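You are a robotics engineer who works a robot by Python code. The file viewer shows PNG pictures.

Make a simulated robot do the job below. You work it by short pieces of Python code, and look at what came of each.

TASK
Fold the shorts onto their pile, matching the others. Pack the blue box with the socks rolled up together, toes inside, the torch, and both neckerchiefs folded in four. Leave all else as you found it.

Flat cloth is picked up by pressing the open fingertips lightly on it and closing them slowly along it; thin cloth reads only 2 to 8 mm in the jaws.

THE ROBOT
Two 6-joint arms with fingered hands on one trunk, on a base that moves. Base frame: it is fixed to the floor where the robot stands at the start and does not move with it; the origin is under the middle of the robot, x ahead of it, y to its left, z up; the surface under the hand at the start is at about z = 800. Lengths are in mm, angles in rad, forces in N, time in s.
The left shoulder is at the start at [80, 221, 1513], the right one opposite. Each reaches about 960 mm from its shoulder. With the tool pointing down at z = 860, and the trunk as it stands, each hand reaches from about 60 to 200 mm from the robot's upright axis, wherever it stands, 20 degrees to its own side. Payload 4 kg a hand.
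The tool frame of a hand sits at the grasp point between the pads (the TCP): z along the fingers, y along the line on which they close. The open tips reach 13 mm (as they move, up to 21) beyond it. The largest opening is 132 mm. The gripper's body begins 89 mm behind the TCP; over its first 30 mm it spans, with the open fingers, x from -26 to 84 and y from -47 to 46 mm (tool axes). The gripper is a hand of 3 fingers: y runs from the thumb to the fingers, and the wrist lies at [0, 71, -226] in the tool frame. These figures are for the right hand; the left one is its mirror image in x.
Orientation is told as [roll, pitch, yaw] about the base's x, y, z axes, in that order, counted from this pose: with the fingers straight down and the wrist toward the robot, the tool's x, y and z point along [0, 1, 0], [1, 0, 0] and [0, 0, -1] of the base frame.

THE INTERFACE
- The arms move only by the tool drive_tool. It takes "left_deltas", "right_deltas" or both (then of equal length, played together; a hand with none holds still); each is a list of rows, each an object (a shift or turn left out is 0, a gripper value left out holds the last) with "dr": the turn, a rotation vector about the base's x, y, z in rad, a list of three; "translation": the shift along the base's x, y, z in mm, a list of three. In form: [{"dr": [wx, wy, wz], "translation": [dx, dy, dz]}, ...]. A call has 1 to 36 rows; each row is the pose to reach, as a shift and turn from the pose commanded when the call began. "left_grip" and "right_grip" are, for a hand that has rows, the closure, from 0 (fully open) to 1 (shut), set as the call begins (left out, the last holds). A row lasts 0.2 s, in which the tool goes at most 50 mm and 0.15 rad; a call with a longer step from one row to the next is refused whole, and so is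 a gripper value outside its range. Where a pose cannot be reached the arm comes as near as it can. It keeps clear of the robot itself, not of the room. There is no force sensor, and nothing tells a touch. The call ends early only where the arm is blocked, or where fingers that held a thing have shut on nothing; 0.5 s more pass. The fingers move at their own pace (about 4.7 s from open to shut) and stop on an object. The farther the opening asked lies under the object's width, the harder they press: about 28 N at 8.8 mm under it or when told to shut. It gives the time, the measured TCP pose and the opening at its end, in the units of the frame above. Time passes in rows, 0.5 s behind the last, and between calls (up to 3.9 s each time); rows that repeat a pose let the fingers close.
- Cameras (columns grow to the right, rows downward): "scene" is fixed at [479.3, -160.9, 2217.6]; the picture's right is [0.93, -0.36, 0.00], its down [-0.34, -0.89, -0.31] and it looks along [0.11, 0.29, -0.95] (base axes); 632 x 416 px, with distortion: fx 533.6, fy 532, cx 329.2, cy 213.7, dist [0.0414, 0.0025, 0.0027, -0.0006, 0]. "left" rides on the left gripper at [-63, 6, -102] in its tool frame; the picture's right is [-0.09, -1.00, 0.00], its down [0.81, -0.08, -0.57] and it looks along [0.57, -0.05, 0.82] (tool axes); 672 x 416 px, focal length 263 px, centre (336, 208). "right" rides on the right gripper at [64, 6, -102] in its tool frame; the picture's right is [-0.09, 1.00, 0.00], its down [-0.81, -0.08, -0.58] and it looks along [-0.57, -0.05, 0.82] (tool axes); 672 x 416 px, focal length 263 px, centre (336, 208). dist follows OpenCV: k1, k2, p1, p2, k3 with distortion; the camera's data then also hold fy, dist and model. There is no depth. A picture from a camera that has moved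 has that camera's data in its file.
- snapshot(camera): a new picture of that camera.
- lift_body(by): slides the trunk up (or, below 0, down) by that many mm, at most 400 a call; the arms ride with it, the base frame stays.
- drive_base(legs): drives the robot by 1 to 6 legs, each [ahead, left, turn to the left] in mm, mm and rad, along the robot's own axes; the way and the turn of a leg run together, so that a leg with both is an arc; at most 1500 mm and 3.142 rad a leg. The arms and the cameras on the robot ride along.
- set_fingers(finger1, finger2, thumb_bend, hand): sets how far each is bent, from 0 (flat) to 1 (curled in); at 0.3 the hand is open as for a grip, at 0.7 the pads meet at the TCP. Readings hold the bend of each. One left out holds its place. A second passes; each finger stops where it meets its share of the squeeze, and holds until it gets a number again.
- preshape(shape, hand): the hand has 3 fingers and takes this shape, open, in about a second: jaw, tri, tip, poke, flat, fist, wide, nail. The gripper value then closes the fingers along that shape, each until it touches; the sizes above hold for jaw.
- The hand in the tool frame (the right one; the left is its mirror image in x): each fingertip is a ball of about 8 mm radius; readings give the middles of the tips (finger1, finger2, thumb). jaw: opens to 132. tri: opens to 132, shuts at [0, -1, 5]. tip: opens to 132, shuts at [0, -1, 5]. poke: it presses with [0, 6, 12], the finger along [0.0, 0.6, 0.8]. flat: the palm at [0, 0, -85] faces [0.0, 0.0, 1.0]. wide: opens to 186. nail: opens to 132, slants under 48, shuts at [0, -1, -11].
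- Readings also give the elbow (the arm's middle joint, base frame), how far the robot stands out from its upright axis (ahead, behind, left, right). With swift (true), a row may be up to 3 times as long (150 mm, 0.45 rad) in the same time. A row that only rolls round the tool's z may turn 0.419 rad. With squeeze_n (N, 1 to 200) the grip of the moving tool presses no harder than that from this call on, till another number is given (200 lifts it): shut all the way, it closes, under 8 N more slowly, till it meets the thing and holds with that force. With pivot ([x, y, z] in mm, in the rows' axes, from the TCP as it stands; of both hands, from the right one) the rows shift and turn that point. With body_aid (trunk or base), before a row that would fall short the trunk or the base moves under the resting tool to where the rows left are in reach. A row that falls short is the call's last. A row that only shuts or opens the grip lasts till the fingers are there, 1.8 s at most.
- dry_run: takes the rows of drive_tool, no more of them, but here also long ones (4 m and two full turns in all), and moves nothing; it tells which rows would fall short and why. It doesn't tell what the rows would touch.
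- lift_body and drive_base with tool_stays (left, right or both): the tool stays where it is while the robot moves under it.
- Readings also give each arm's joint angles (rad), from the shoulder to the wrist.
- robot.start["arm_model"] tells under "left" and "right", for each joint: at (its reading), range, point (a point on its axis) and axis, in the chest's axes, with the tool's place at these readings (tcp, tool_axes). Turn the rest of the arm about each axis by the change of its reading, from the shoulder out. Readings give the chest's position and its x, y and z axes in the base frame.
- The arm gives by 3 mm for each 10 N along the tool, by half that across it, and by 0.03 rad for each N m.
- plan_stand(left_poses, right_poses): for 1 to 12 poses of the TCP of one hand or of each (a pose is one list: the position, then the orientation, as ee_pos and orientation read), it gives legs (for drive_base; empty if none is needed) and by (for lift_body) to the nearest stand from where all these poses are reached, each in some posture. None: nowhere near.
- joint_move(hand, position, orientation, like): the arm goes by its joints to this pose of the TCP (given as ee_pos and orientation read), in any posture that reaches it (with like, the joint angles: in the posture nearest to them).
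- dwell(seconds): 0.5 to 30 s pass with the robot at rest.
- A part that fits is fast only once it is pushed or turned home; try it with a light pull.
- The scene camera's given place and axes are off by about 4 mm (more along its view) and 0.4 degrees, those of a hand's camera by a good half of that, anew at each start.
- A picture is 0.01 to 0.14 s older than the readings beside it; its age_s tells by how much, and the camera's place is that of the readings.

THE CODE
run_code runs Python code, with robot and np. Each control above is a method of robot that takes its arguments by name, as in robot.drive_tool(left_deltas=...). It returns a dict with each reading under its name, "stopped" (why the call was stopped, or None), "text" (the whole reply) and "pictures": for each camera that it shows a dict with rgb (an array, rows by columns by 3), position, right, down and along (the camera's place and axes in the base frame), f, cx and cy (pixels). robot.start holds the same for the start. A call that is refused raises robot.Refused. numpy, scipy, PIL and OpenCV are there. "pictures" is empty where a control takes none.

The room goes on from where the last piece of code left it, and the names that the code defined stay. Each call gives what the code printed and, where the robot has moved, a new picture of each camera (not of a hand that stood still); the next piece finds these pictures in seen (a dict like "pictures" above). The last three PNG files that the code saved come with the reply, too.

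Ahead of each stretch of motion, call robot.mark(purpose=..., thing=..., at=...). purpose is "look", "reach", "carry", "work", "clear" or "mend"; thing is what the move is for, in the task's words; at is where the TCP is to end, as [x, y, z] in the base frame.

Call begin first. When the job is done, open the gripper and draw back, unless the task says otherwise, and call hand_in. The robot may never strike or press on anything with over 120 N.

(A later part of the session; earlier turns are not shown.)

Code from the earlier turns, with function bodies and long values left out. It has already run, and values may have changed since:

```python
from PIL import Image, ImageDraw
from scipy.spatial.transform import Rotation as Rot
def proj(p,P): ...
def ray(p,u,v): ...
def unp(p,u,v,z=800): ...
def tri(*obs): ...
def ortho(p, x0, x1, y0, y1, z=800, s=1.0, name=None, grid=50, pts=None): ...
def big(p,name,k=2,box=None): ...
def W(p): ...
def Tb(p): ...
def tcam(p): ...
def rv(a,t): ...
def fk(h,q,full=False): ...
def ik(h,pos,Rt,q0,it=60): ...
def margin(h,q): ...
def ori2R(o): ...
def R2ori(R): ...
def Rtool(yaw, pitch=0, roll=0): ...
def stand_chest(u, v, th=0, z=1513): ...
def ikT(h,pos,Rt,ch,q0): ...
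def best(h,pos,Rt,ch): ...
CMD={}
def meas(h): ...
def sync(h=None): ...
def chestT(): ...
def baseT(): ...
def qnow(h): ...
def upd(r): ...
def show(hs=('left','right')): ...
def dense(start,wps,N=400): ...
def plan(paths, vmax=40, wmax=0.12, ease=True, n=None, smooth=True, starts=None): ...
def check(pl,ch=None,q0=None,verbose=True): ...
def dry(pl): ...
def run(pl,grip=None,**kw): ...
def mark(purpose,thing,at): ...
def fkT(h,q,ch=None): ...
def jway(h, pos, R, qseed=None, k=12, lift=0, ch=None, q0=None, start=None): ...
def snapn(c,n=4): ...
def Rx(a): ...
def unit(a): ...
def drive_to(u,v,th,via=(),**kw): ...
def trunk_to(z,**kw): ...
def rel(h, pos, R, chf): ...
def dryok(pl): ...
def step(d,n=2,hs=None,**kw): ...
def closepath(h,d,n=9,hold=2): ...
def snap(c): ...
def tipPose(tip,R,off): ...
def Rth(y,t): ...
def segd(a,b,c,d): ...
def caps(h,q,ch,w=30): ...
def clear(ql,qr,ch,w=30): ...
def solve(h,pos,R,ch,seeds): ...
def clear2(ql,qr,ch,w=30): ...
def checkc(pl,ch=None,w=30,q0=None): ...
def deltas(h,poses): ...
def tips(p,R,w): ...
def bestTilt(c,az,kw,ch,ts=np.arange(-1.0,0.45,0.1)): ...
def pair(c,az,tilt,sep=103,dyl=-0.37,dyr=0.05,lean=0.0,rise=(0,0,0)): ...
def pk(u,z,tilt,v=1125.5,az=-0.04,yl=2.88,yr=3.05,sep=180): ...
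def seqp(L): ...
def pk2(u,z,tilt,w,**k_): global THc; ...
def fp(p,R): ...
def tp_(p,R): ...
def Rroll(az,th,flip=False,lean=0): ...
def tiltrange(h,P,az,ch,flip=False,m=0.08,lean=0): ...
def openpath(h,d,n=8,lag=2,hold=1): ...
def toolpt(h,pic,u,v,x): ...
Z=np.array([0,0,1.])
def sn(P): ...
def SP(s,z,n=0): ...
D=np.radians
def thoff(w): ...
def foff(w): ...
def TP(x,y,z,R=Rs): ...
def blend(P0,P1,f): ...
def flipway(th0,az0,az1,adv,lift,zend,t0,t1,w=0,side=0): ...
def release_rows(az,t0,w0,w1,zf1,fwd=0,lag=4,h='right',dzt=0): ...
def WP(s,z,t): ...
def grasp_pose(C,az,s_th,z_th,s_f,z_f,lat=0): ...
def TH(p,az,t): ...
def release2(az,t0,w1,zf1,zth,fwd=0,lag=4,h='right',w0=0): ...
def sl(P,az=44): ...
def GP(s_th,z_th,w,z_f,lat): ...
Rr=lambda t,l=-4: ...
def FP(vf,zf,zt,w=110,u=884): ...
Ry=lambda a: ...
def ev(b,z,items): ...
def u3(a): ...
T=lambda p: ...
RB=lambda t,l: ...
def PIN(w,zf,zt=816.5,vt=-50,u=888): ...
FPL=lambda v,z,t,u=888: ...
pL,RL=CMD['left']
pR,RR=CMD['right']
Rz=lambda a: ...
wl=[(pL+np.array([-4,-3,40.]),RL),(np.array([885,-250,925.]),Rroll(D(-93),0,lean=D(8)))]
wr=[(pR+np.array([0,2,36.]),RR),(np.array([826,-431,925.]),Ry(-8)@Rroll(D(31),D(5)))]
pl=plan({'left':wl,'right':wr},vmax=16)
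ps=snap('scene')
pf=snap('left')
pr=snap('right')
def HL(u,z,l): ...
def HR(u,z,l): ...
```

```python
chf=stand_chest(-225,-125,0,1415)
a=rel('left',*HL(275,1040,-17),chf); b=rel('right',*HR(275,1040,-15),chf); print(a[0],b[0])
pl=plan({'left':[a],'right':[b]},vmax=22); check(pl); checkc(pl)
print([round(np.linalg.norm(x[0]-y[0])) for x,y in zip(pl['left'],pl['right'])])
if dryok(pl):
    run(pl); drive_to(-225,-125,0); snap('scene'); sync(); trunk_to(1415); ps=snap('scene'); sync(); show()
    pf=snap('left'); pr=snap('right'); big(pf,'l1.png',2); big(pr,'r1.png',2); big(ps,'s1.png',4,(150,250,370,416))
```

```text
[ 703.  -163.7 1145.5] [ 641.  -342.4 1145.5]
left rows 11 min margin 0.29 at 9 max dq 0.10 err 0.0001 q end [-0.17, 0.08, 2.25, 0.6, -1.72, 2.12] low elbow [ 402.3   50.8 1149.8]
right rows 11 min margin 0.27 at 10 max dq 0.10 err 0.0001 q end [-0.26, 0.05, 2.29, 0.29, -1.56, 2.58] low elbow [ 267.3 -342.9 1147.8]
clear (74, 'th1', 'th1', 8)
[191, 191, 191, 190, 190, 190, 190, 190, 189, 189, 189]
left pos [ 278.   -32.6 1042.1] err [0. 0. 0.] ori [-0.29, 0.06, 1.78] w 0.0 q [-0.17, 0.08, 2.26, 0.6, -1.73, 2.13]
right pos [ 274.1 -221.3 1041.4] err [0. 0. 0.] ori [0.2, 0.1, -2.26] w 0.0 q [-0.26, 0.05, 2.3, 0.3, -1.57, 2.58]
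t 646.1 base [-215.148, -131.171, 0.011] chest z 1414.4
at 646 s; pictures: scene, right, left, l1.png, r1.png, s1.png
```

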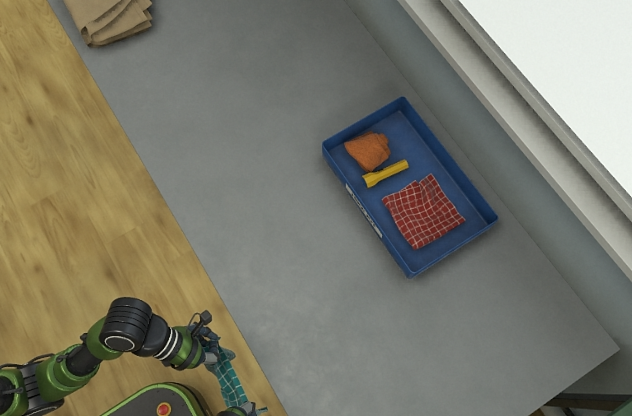

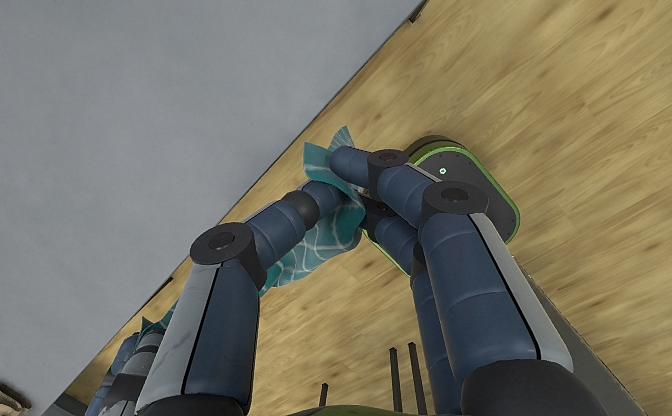

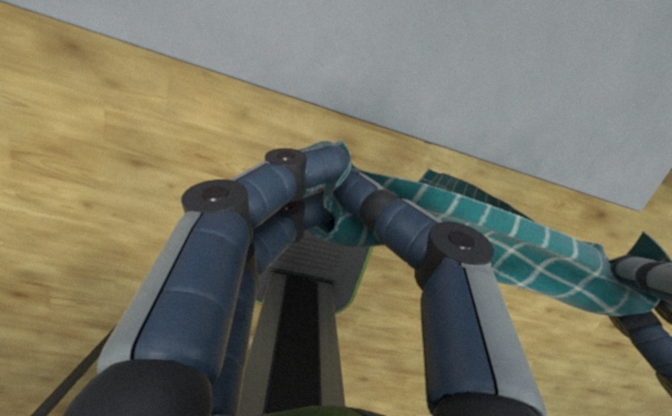

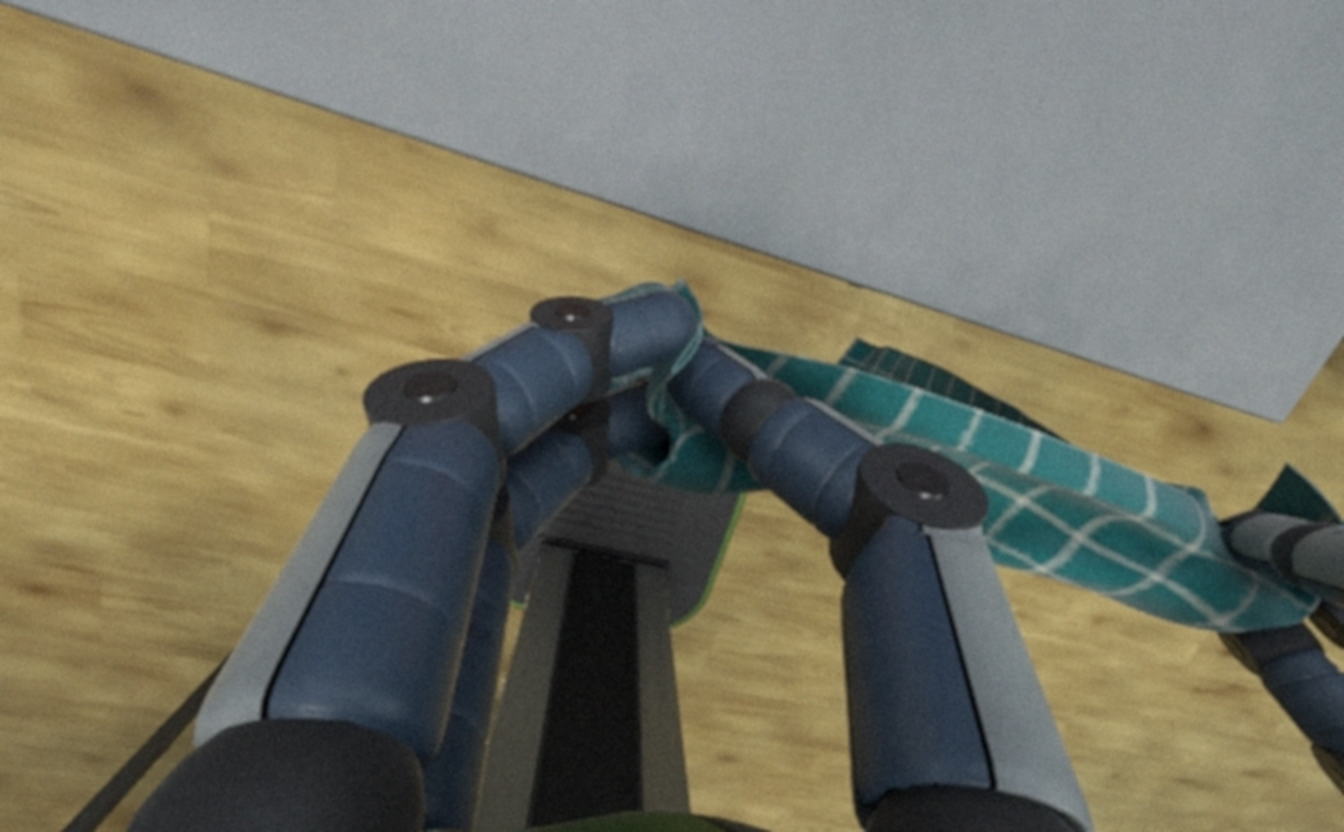

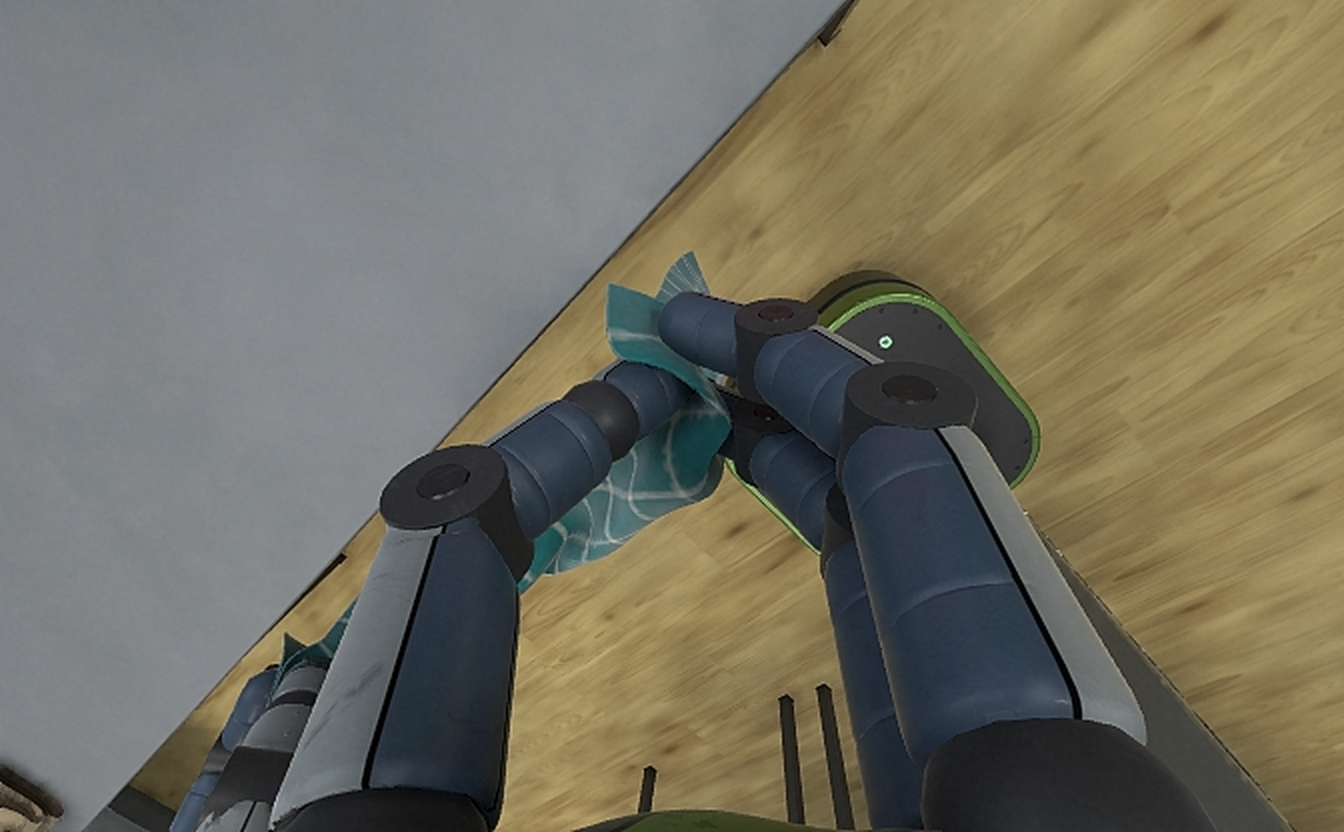

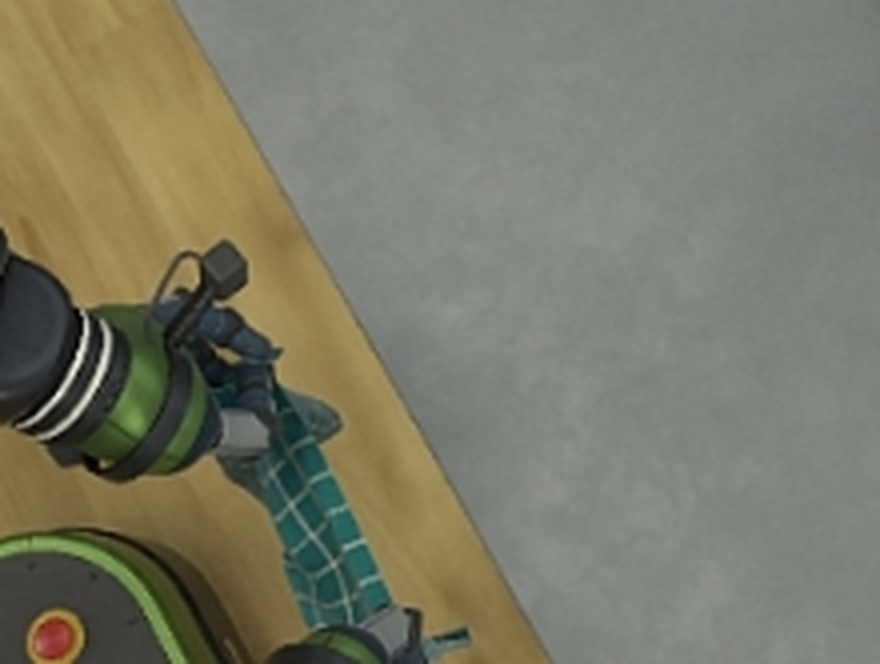

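```python
drive_to(0,-128,0); snap('scene'); sync(); show()
wl=[HL(560,1000,-13),HL(630,915,-7),HL(672,850,-3)]; wr=[HR(560,1000,-12),HR(630,915,-7),HR(672,852,-3)]
pl=plan({'left':wl,'right':wr},vmax=20); check(pl); checkc(pl)
ps=snap('scene'); big(ps,'a.png',4,(220,220,440,416))
run(pl); show()
ps=snap('scene'); pf=snap('left'); pr=snap('right'); ortho(ps,300,760,-330,80,z=805,s=2.2,name='o1.png',grid=50); Image.fromarray(np.vstack([pf['rgb'],pr['rgb']])).resize((1008,1248)).save('b.png')
```

```text
left pos [ 498.4  -35.7 1040.9] err [0. 0. 0.] ori [-0.29, 0.06, 1.77] w 0.0 q [-0.17, 0.08, 2.26, 0.6, -1.72, 2.13]
right pos [ 492.4 -224.2 1040.2] err [0. 0. 0.] ori [0.2, 0.1, -2.27] w 0.0 q [-0.26, 0.05, 2.3, 0.3, -1.57, 2.58]
t 649.2 base [1.667, -128.186, 0.002] chest z 1414.7
left rows 15 min margin 0.29 at 0 max dq 0.12 err 0.0000 q end [-0.09, 0.55, 1.02, 0.68, -1.33, 1.77] low elbow [ 153.2   79.6 1045.7]
right rows 15 min margin 0.31 at 0 max dq 0.10 err 0.0000 q end [-0.16, 0.47, 1.16, 0.43, -1.11, 2.33] low elbow [ 140.8 -333.9 1043.6]
clear (74, 'th1', 'th1', 0)
left pos [670.3 -29.9 850.6] err [-1.7  0.1  0.6] ori [-0.05, 0.01, 1.78] w 0.0 q [-0.09, 0.52, 1.07, 0.68, -1.35, 1.78]
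right pos [ 664.8 -218.9  852.1] err [-1.2  0.1  0.1] ori [0.04, -0.03, -2.27] w 0.0 q [-0.17, 0.45, 1.2, 0.43, -1.12, 2.34]
t 653.2 base [1.647, -128.284, 0.002] chest z 1414.8
at 653 s; pictures: scene, right, left, a.png, o1.png, b.png
```

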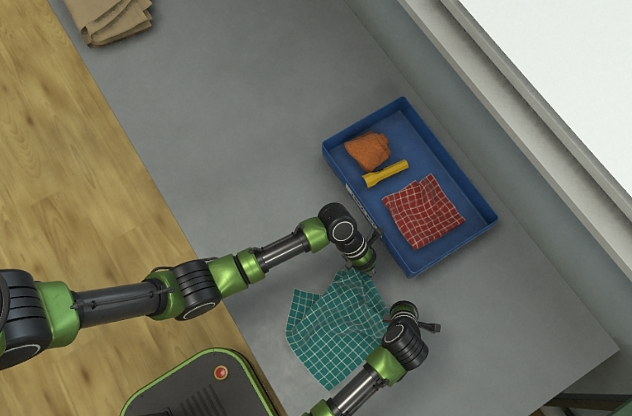

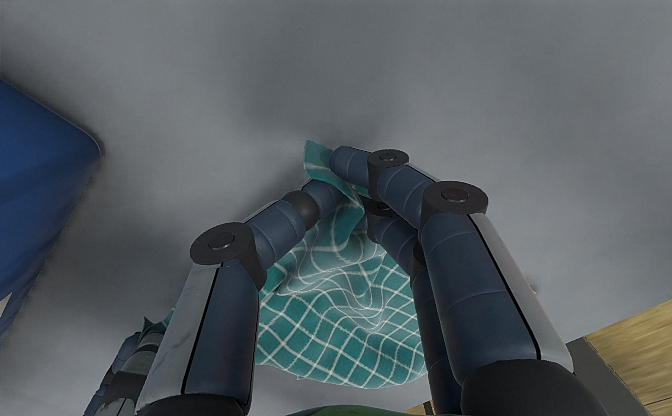

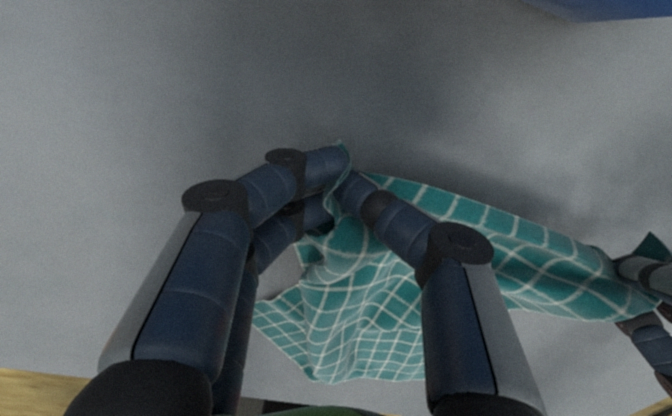

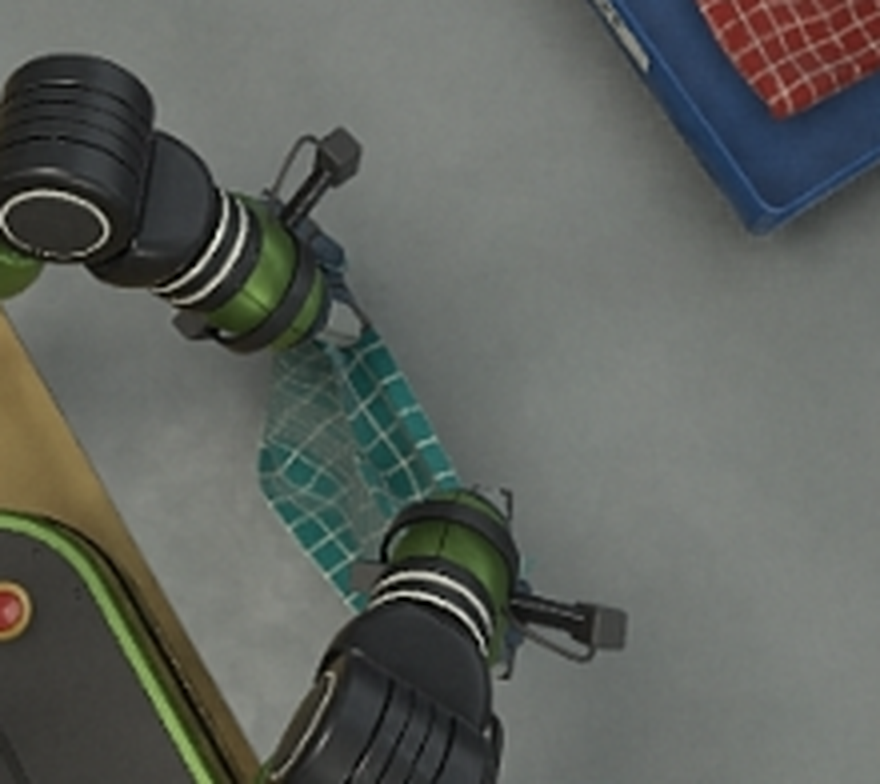

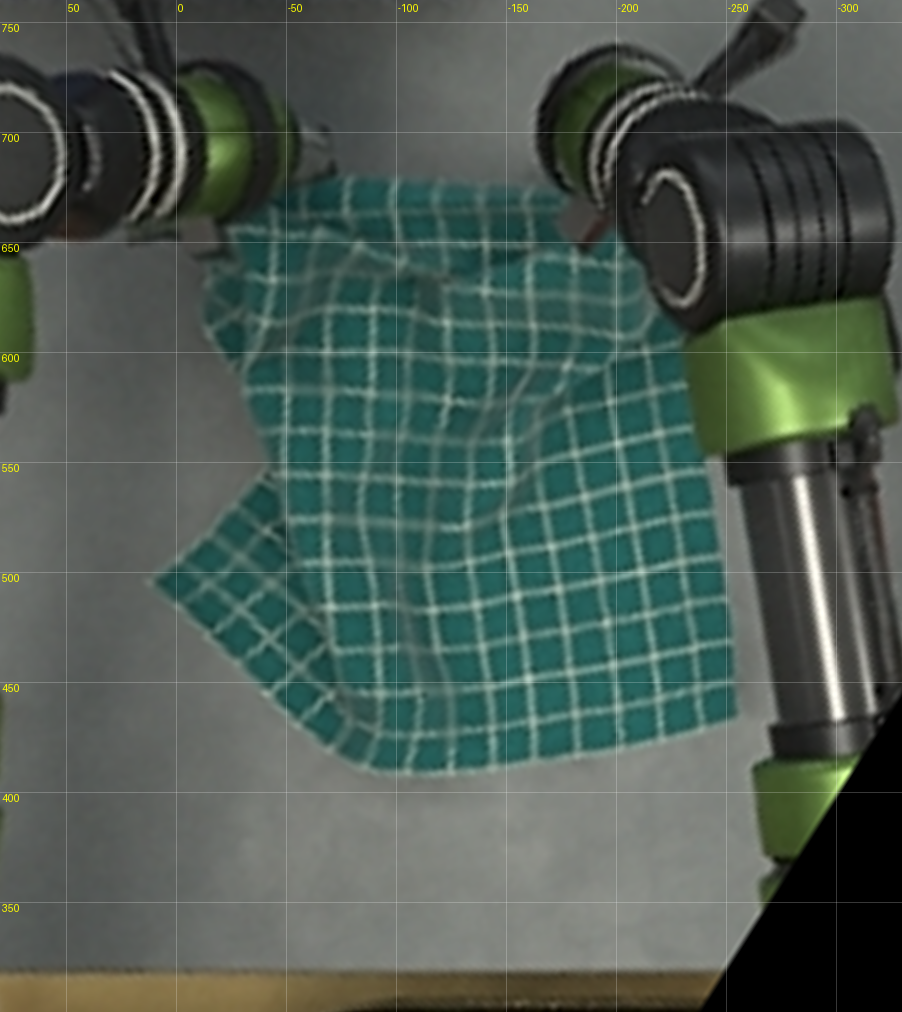

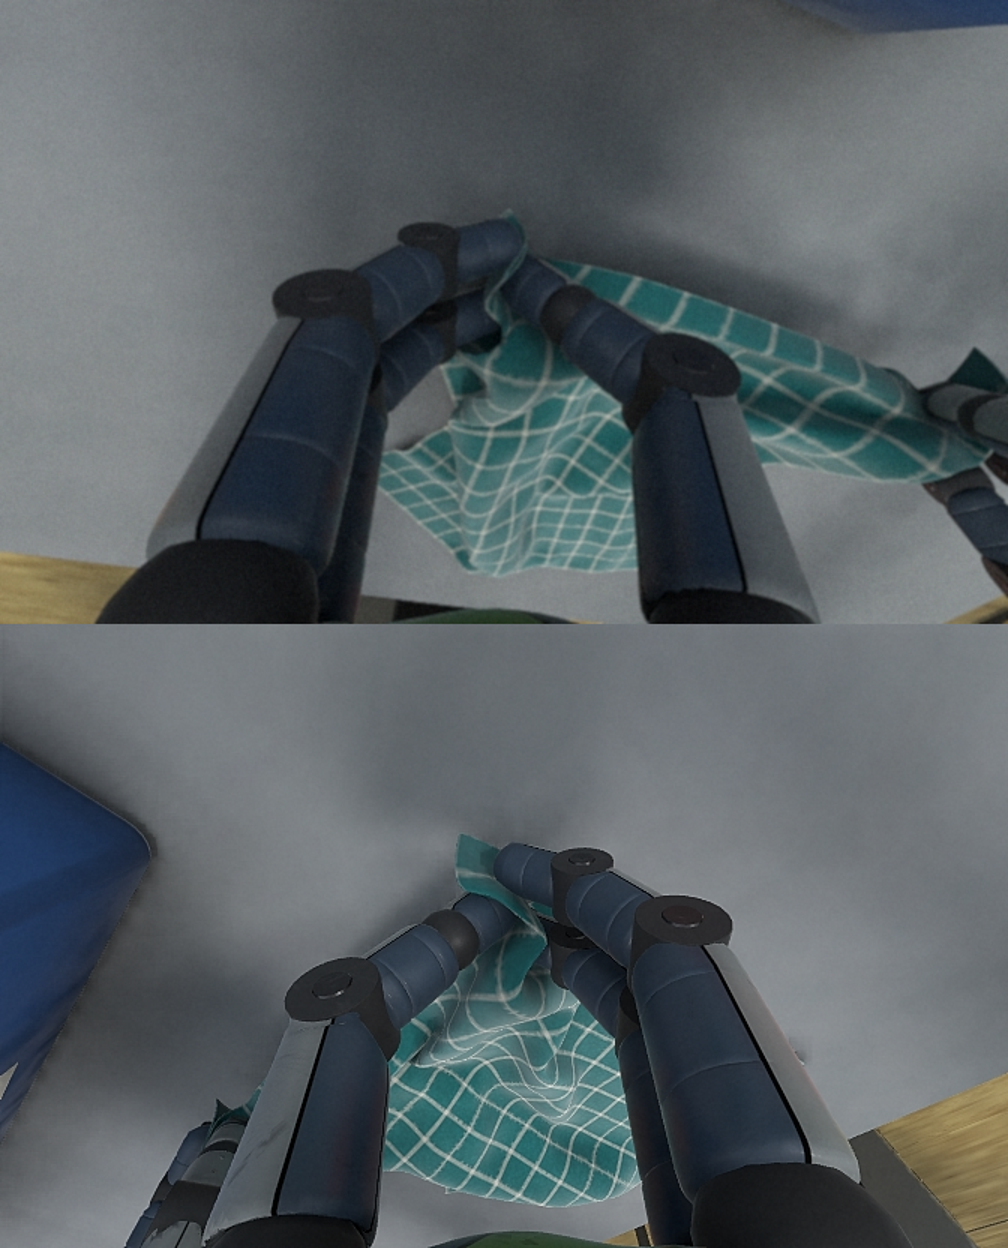

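```python
FL=(np.array([692,-30,814.]),Rroll(D(-88),0)); FR=(np.array([688,-219,819.]),Rroll(D(56),D(4)))
pl=plan({'left':[FL],'right':[FR]},vmax=10); check(pl); run(pl)
n=10; lag=4; rl=[]; rr=[]
for i in range(lag+n+1):
    f=np.clip((i+1-lag)/n,0,1)
    rl.append((FL[0]-u3(-88)*29*f,FL[1])); rr.append((FR[0]-u3(56)*22*f,FR[1]))
mark('clear','teal neckerchief',rl[-1][0]); run({'left':rl,'right':rr},grip={'left':1-58/132,'right':1-52/132}); show()
ps=snap('scene'); pf=snap('left'); pr=snap('right'); ortho(ps,300,760,-330,80,z=805,s=2.2,name='o1.png',grid=50); Image.fromarray(np.vstack([pf['rgb'],pr['rgb']])).resize((1008,1248)).save('b.png')
```

```text
left rows 6 min margin 0.34 at 5 max dq 0.16 err 0.0001 q end [-0.08, 0.84, 0.37, 0.75, -1.23, 1.42] low elbow [ 310.1   70.7 1118.2]
right rows 6 min margin 0.69 at 0 max dq 0.08 err 0.0000 q end [-0.15, 0.63, 0.8, 0.53, -1.04, 2.13] low elbow [ 283.4 -316.5 1100.6]
left pos [690.   -1.4 814.8] err [-1.  -0.4  0.8] ori [-0.0, -0.0, 1.61] w 58.0 q [-0.04, 0.74, 0.58, 0.72, -1.33, 1.46]
right pos [ 674.5 -236.9  819.7] err [-1.2  0.3  0.7] ori [0.0, -0.07, -2.17] w 52.3 q [-0.12, 0.54, 0.96, 0.52, -1.11, 2.14]
t 658.7 base [1.647, -128.284, 0.002] chest z 1414.7
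at 659 s; pictures: scene, right, left, o1.png, b.png
```

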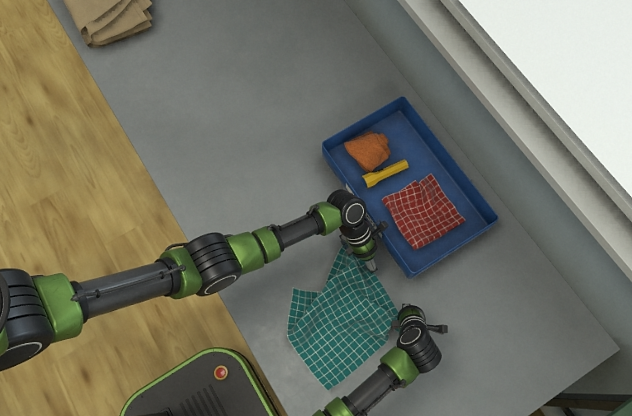

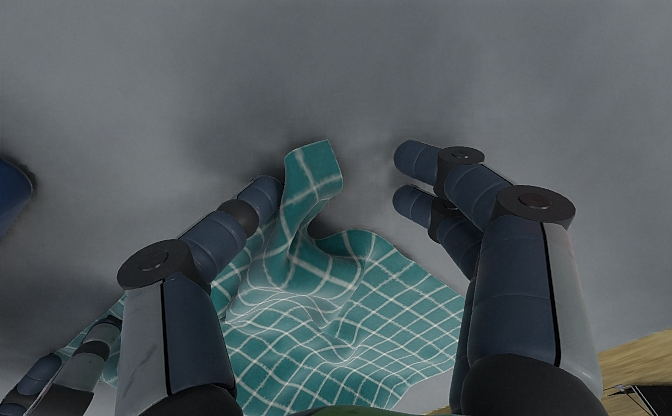

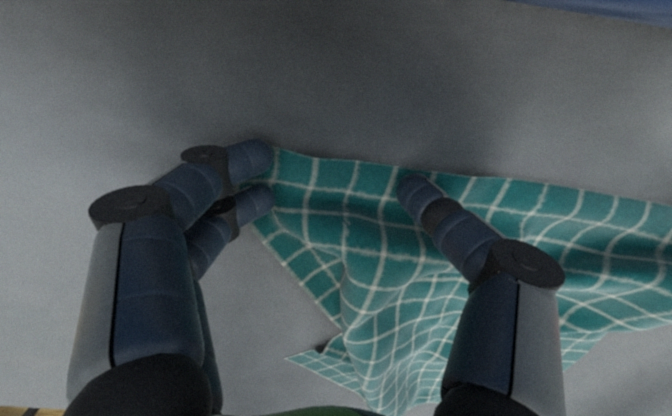

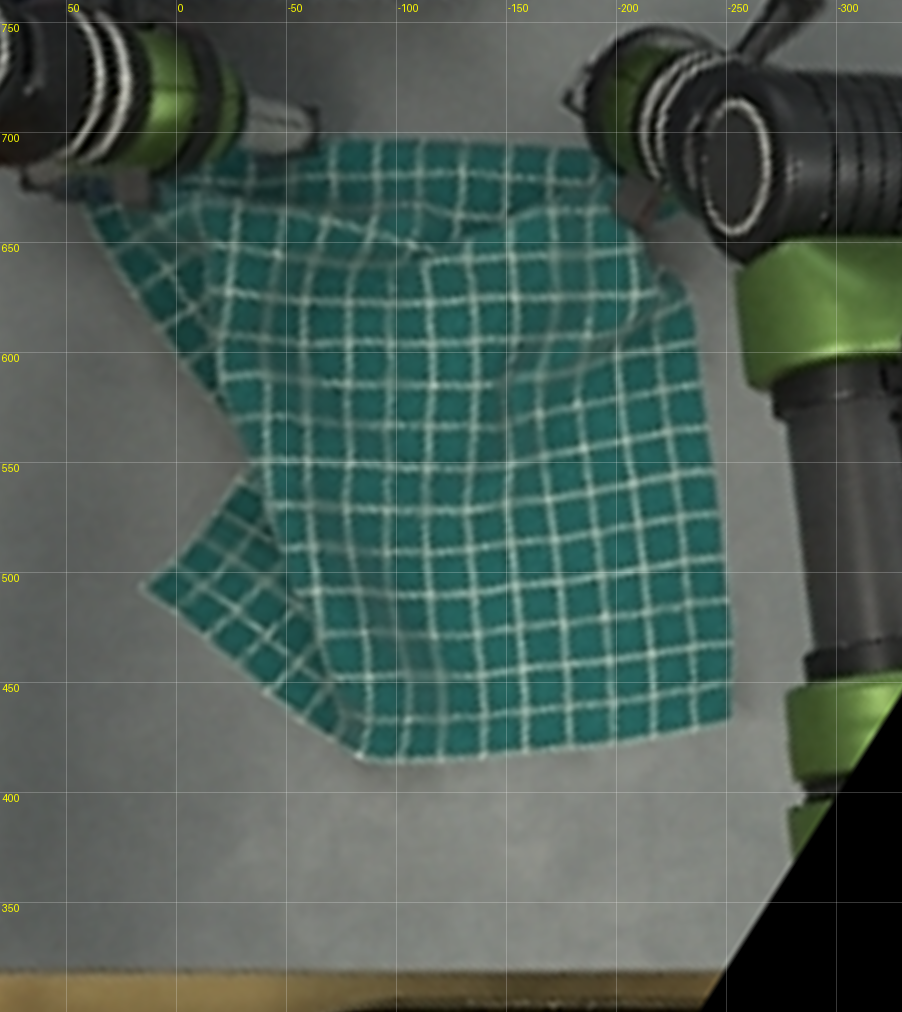

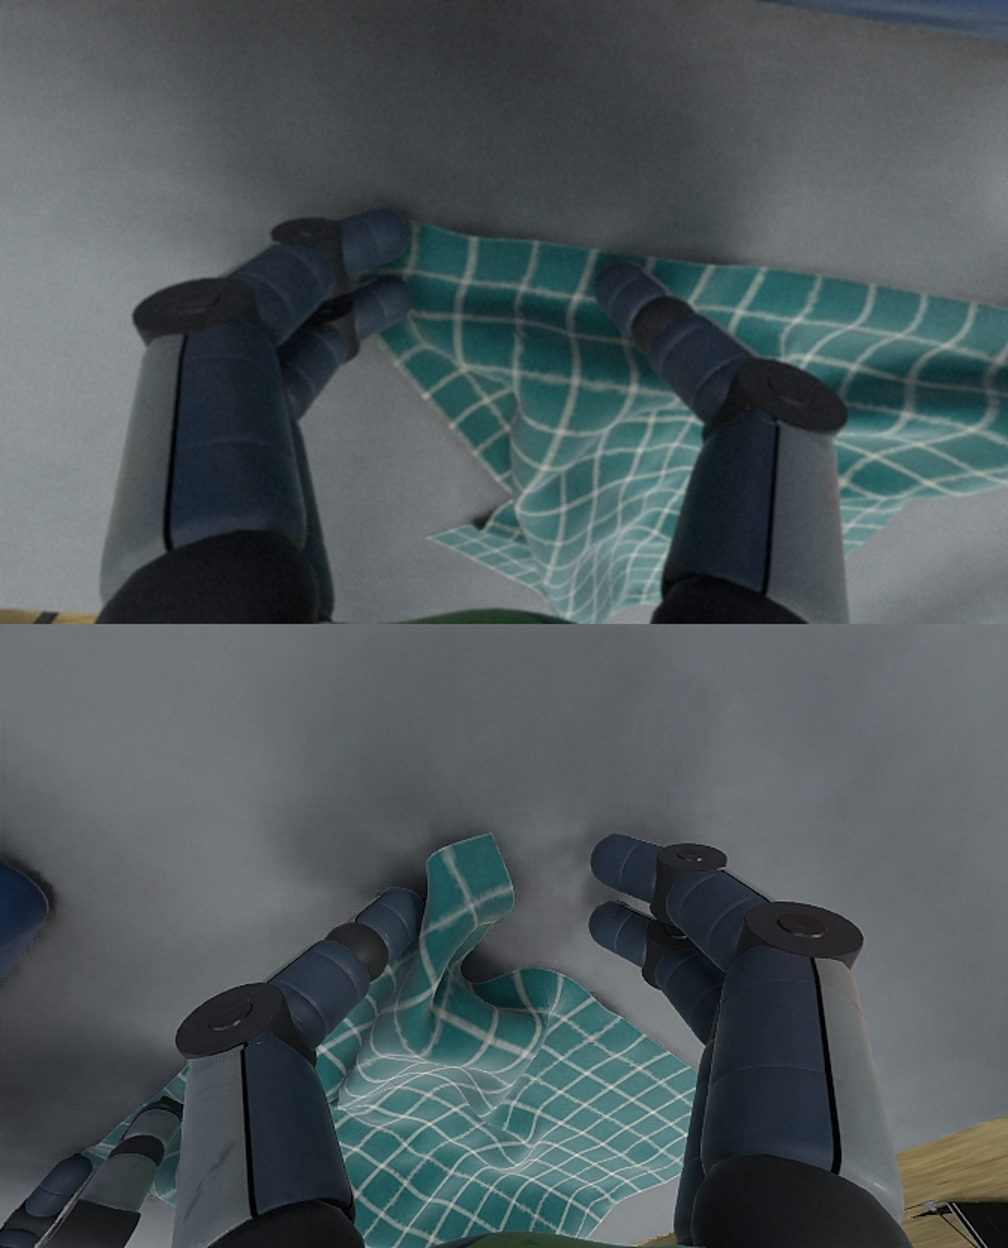

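```python
for nm,(x,y) in dict(tip=(492,211),c11=(468,278),e=(428,235),e2=(513,275)).items():
    print(nm,[np.round(unp(pr,x/1.5,y/1.5,z)).tolist() for z in (800,812,824)])
print('D',np.round(unp(pf,428/1.5,538/1.5,802)),'A',np.round(unp(pf,408/1.5,220/1.5,802)))
print([np.round(t) for t in tips(*meas('right'),52)],[np.round(t) for t in tips(*meas('left'),58)])
ch=chestT()
for az in (75,90):
  for t in (12,):
    for p in [(493,-14,809),(455,8,809),(418,22,809)]:
        P=tipPose(np.array(p,float),Rroll(D(az),D(t)),thoff(52)); m,q=best('right',*P,ch); print(az,p,round(m,2),clear2(qnow('left'),q,ch,30) if q is not None else None)
```

```text
tip [[690.0, -247.0, 800.0], [693.0, -249.0, 812.0], [697.0, -252.0, 824.0]]
c11 [[677.0, -225.0, 800.0], [682.0, -229.0, 812.0], [687.0, -234.0, 824.0]]
e [[697.0, -226.0, 800.0], [700.0, -230.0, 812.0], [703.0, -235.0, 824.0]]
e2 [[667.0, -237.0, 800.0], [673.0, -241.0, 812.0], [679.0, -244.0, 824.0]]
D [504.  19. 802.] A [704.  29. 802.]
[array([ 665., -272.,  817.]), array([ 646., -258.,  817.]), array([ 694., -209.,  813.])] [array([677.,  35., 810.]), array([701.,  36., 810.]), array([691., -39., 810.])]
75 (493, -14, 809) 0.59 (45, 'fore', 'wrist')
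75 (455, 8, 809) 0.5 (33, 'fore', 'wrist')
75 (418, 22, 809) 0.42 (30, 'fore', 'wrist')
90 (493, -14, 809) 0.65 (44, 'fore', 'wrist')
90 (455, 8, 809) 0.66 (31, 'fore', 'wrist')
90 (418, 22, 809) 0.66 (28, 'fore', 'wrist')
at 659 s; pictures: none, as the robot has not moved
```

```python
Rb=Rroll(D(60),D(9)); T=lambda p: tipPose(np.array(p,float),Rb,thoff(52))
pL,RL=CMD['left']; Lp=(pL-Z*1.2,RL)
wr=[T((693,-208,838)),T((684,-229,836)),T((683,-231,808.5))]
pl=plan({'right':wr,'left':[Lp]*3},vmax=12); check(pl)
mark('work','teal neckerchief (draw the corners flat)',T((690,-255,808.5))[0]); run(pl)
run(plan({'right':[T((690,-255,808.5))]},vmax=7)); show()
pr=snap('right'); big(pr,'a.png',1.5)
Rd=Rroll(D(88),D(-6)); Fd=lambda p: tipPose(np.array(p,float),Rd,foff(10))
p,R=CMD['right']
pl=plan({'right':[(p+np.array([-3,2,35.]),R),(np.array([580,-140,872.]),Rroll(D(78),0)),Fd((497,-14,850))]},vmax=35); check(pl); checkc(pl)
run(pl,grip={'right':1-10/132}); show()
ps=snap('scene'); pr=snap('right'); ortho(ps,300,760,-330,80,z=805,s=2.2,name='o1.png',grid=50); ortho(pr,400,600,-120,80,z=803,s=4,name='o2.png',grid=20)
```

```text
right rows 9 min margin 0.76 at 5 max dq 0.05 err 0.0000 q end [-0.11, 0.58, 0.9, 0.47, -1.18, 2.08] low elbow [ 309.9 -325.2 1118.5]
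left rows 9 min margin 0.39 at 3 max dq 0.14 err 0.0001 q end [-0.03, 0.81, 0.43, 0.73, -1.28, 1.41] low elbow [ 376.2   81.  1183.4]
left pos [690.7  -0.9 814.6] err [-0.3  0.1  1.8] ori [-0.0, -0.01, 1.61] w 57.9 q [-0.04, 0.75, 0.56, 0.72, -1.32, 1.46]
right pos [ 672.4 -283.9  820.3] err [-0.8  0.2  2.1] ori [0.0, -0.15, -2.1] w 52.0 q [-0.06, 0.57, 0.93, 0.48, -1.21, 2.05]
t 662.5 base [1.647, -128.284, 0.002] chest z 1414.8
right rows 13 min margin 0.60 at 5 max dq 0.11 err 0.0001 q end [-0.55, 0.29, 1.41, 0.68, -1.26, 2.09] low elbow [ 202.1 -277.9 1066.6]
clear (53, 'hand', 'cam', 10)
left pos [690.6  -0.7 814.5] err [-0.4  0.3  1.7] ori [-0.0, -0.0, 1.61] w 57.9 q [-0.04, 0.75, 0.56, 0.72, -1.32, 1.46]
right pos [495.9  -2.2 857.7] err [-1.6 -0.   1.1] ori [0.0, 0.1, -1.61] w 9.0 q [-0.56, 0.28, 1.44, 0.67, -1.27, 2.1]
t 665.6 base [1.647, -128.284, 0.002] chest z 1414.8
at 666 s; pictures: scene, right, a.png, o1.png, o2.png
```

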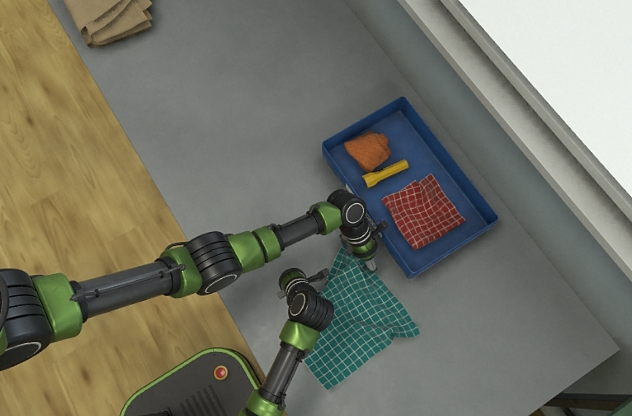

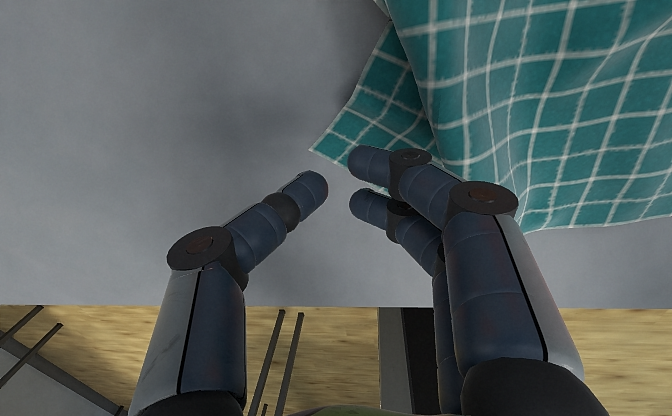

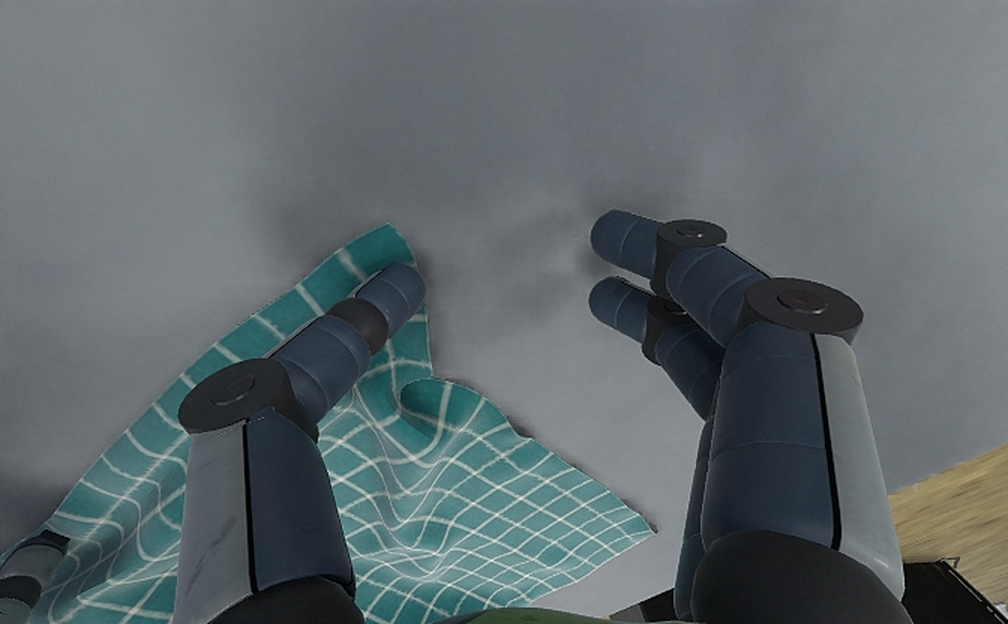

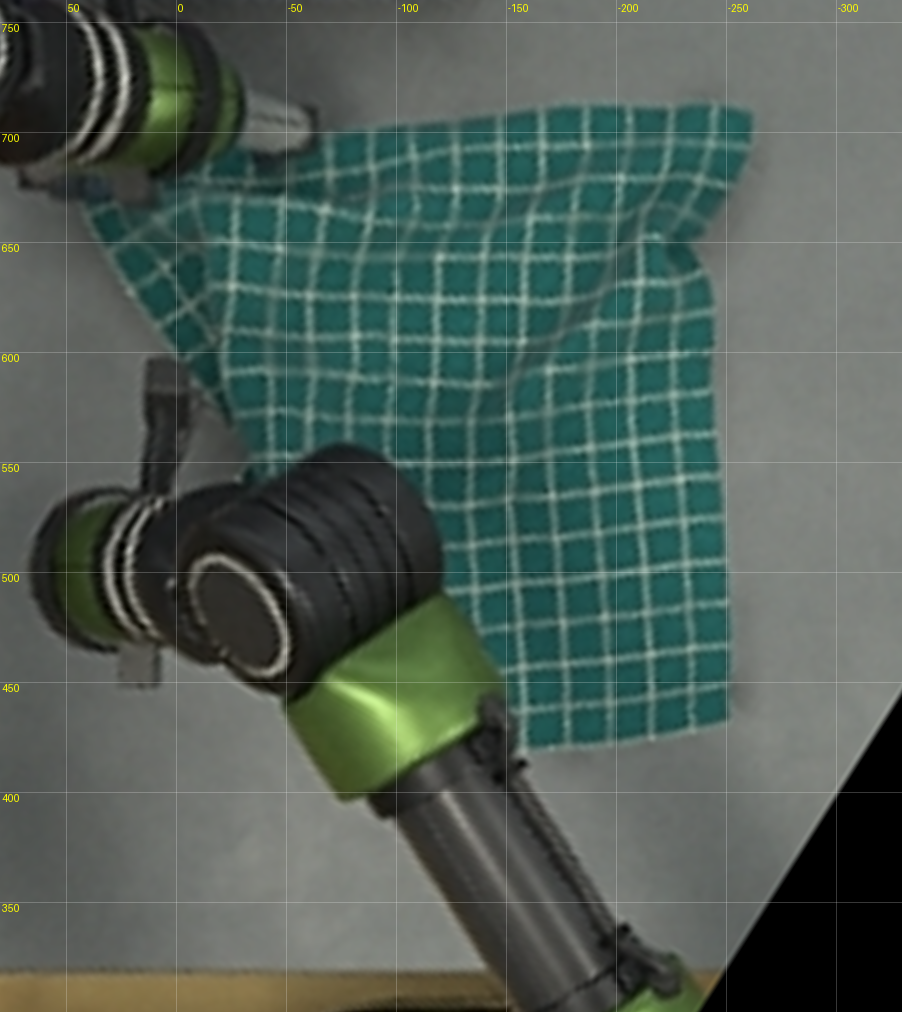

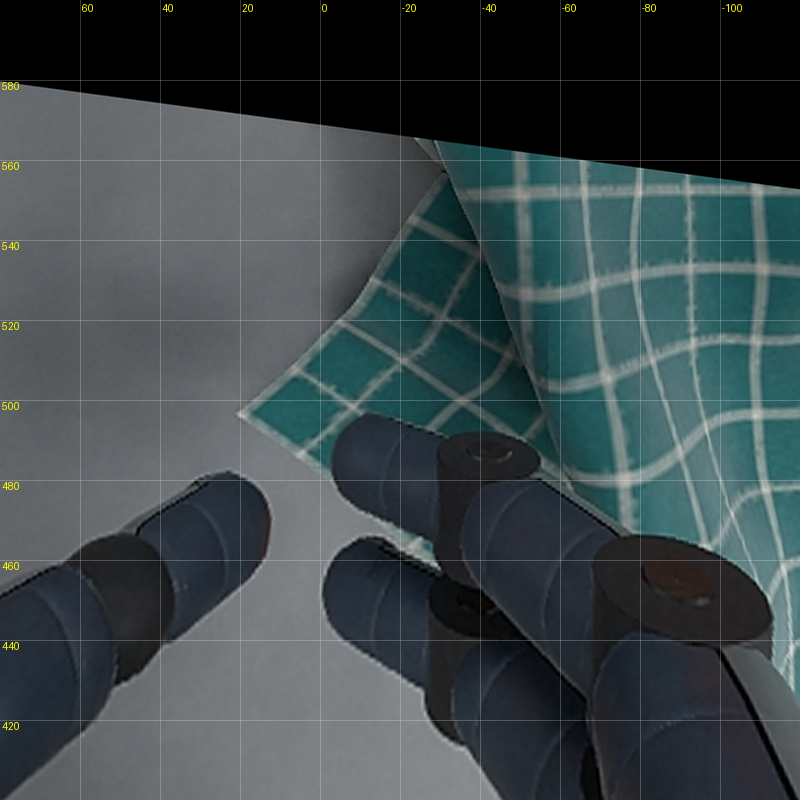

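```python
Fd=lambda p,az: tipPose(np.array(p,float),Rroll(D(az),D(-7)),foff(9))
pl=plan({'right':[Fd((498,-6,820),80),Fd((498,-6,807.5),78)]},vmax=12); check(pl); checkc(pl); run(pl)
pl=plan({'right':[Fd((470,14,807.5),86),Fd((444,23,807.5),93),Fd((422,24,807.5),98)]},vmax=11); check(pl); checkc(pl); run(pl); show()
ps=snap('scene'); pr=snap('right'); pf=snap('left'); ortho(ps,300,760,-330,80,z=805,s=2.2,name='o1.png',grid=50); Image.fromarray(np.vstack([pf['rgb'],pr['rgb']])).resize((1008,1248)).save('b.png')
```

```text
right rows 6 min margin 0.77 at 0 max dq 0.06 err 0.0001 q end [-0.57, 0.27, 1.31, 0.65, -1.04, 2.17] low elbow [ 192.  -275.8 1063.7]
clear (59, 'fore', 'hand', 0)
right rows 10 min margin 0.80 at 9 max dq 0.03 err 0.0001 q end [-0.68, 0.21, 1.39, 0.74, -1.21, 1.98] low elbow [ 167.2 -277.2 1056.3]
clear (60, 'fore', 'wrist', 6)
left pos [690.6  -0.8 814.8] err [-0.4  0.2  2. ] ori [-0.0, -0.01, 1.61] w 57.7 q [-0.04, 0.76, 0.55, 0.72, -1.32, 1.46]
right pos [419.1  36.  816.2] err [-1.3  0.8  2. ] ori [0.01, 0.12, -1.43] w 8.8 q [-0.69, 0.2, 1.42, 0.72, -1.21, 2.0]
t 669.6 base [1.647, -128.284, 0.002] chest z 1414.8
at 670 s; pictures: scene, right, o1.png, b.png
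```

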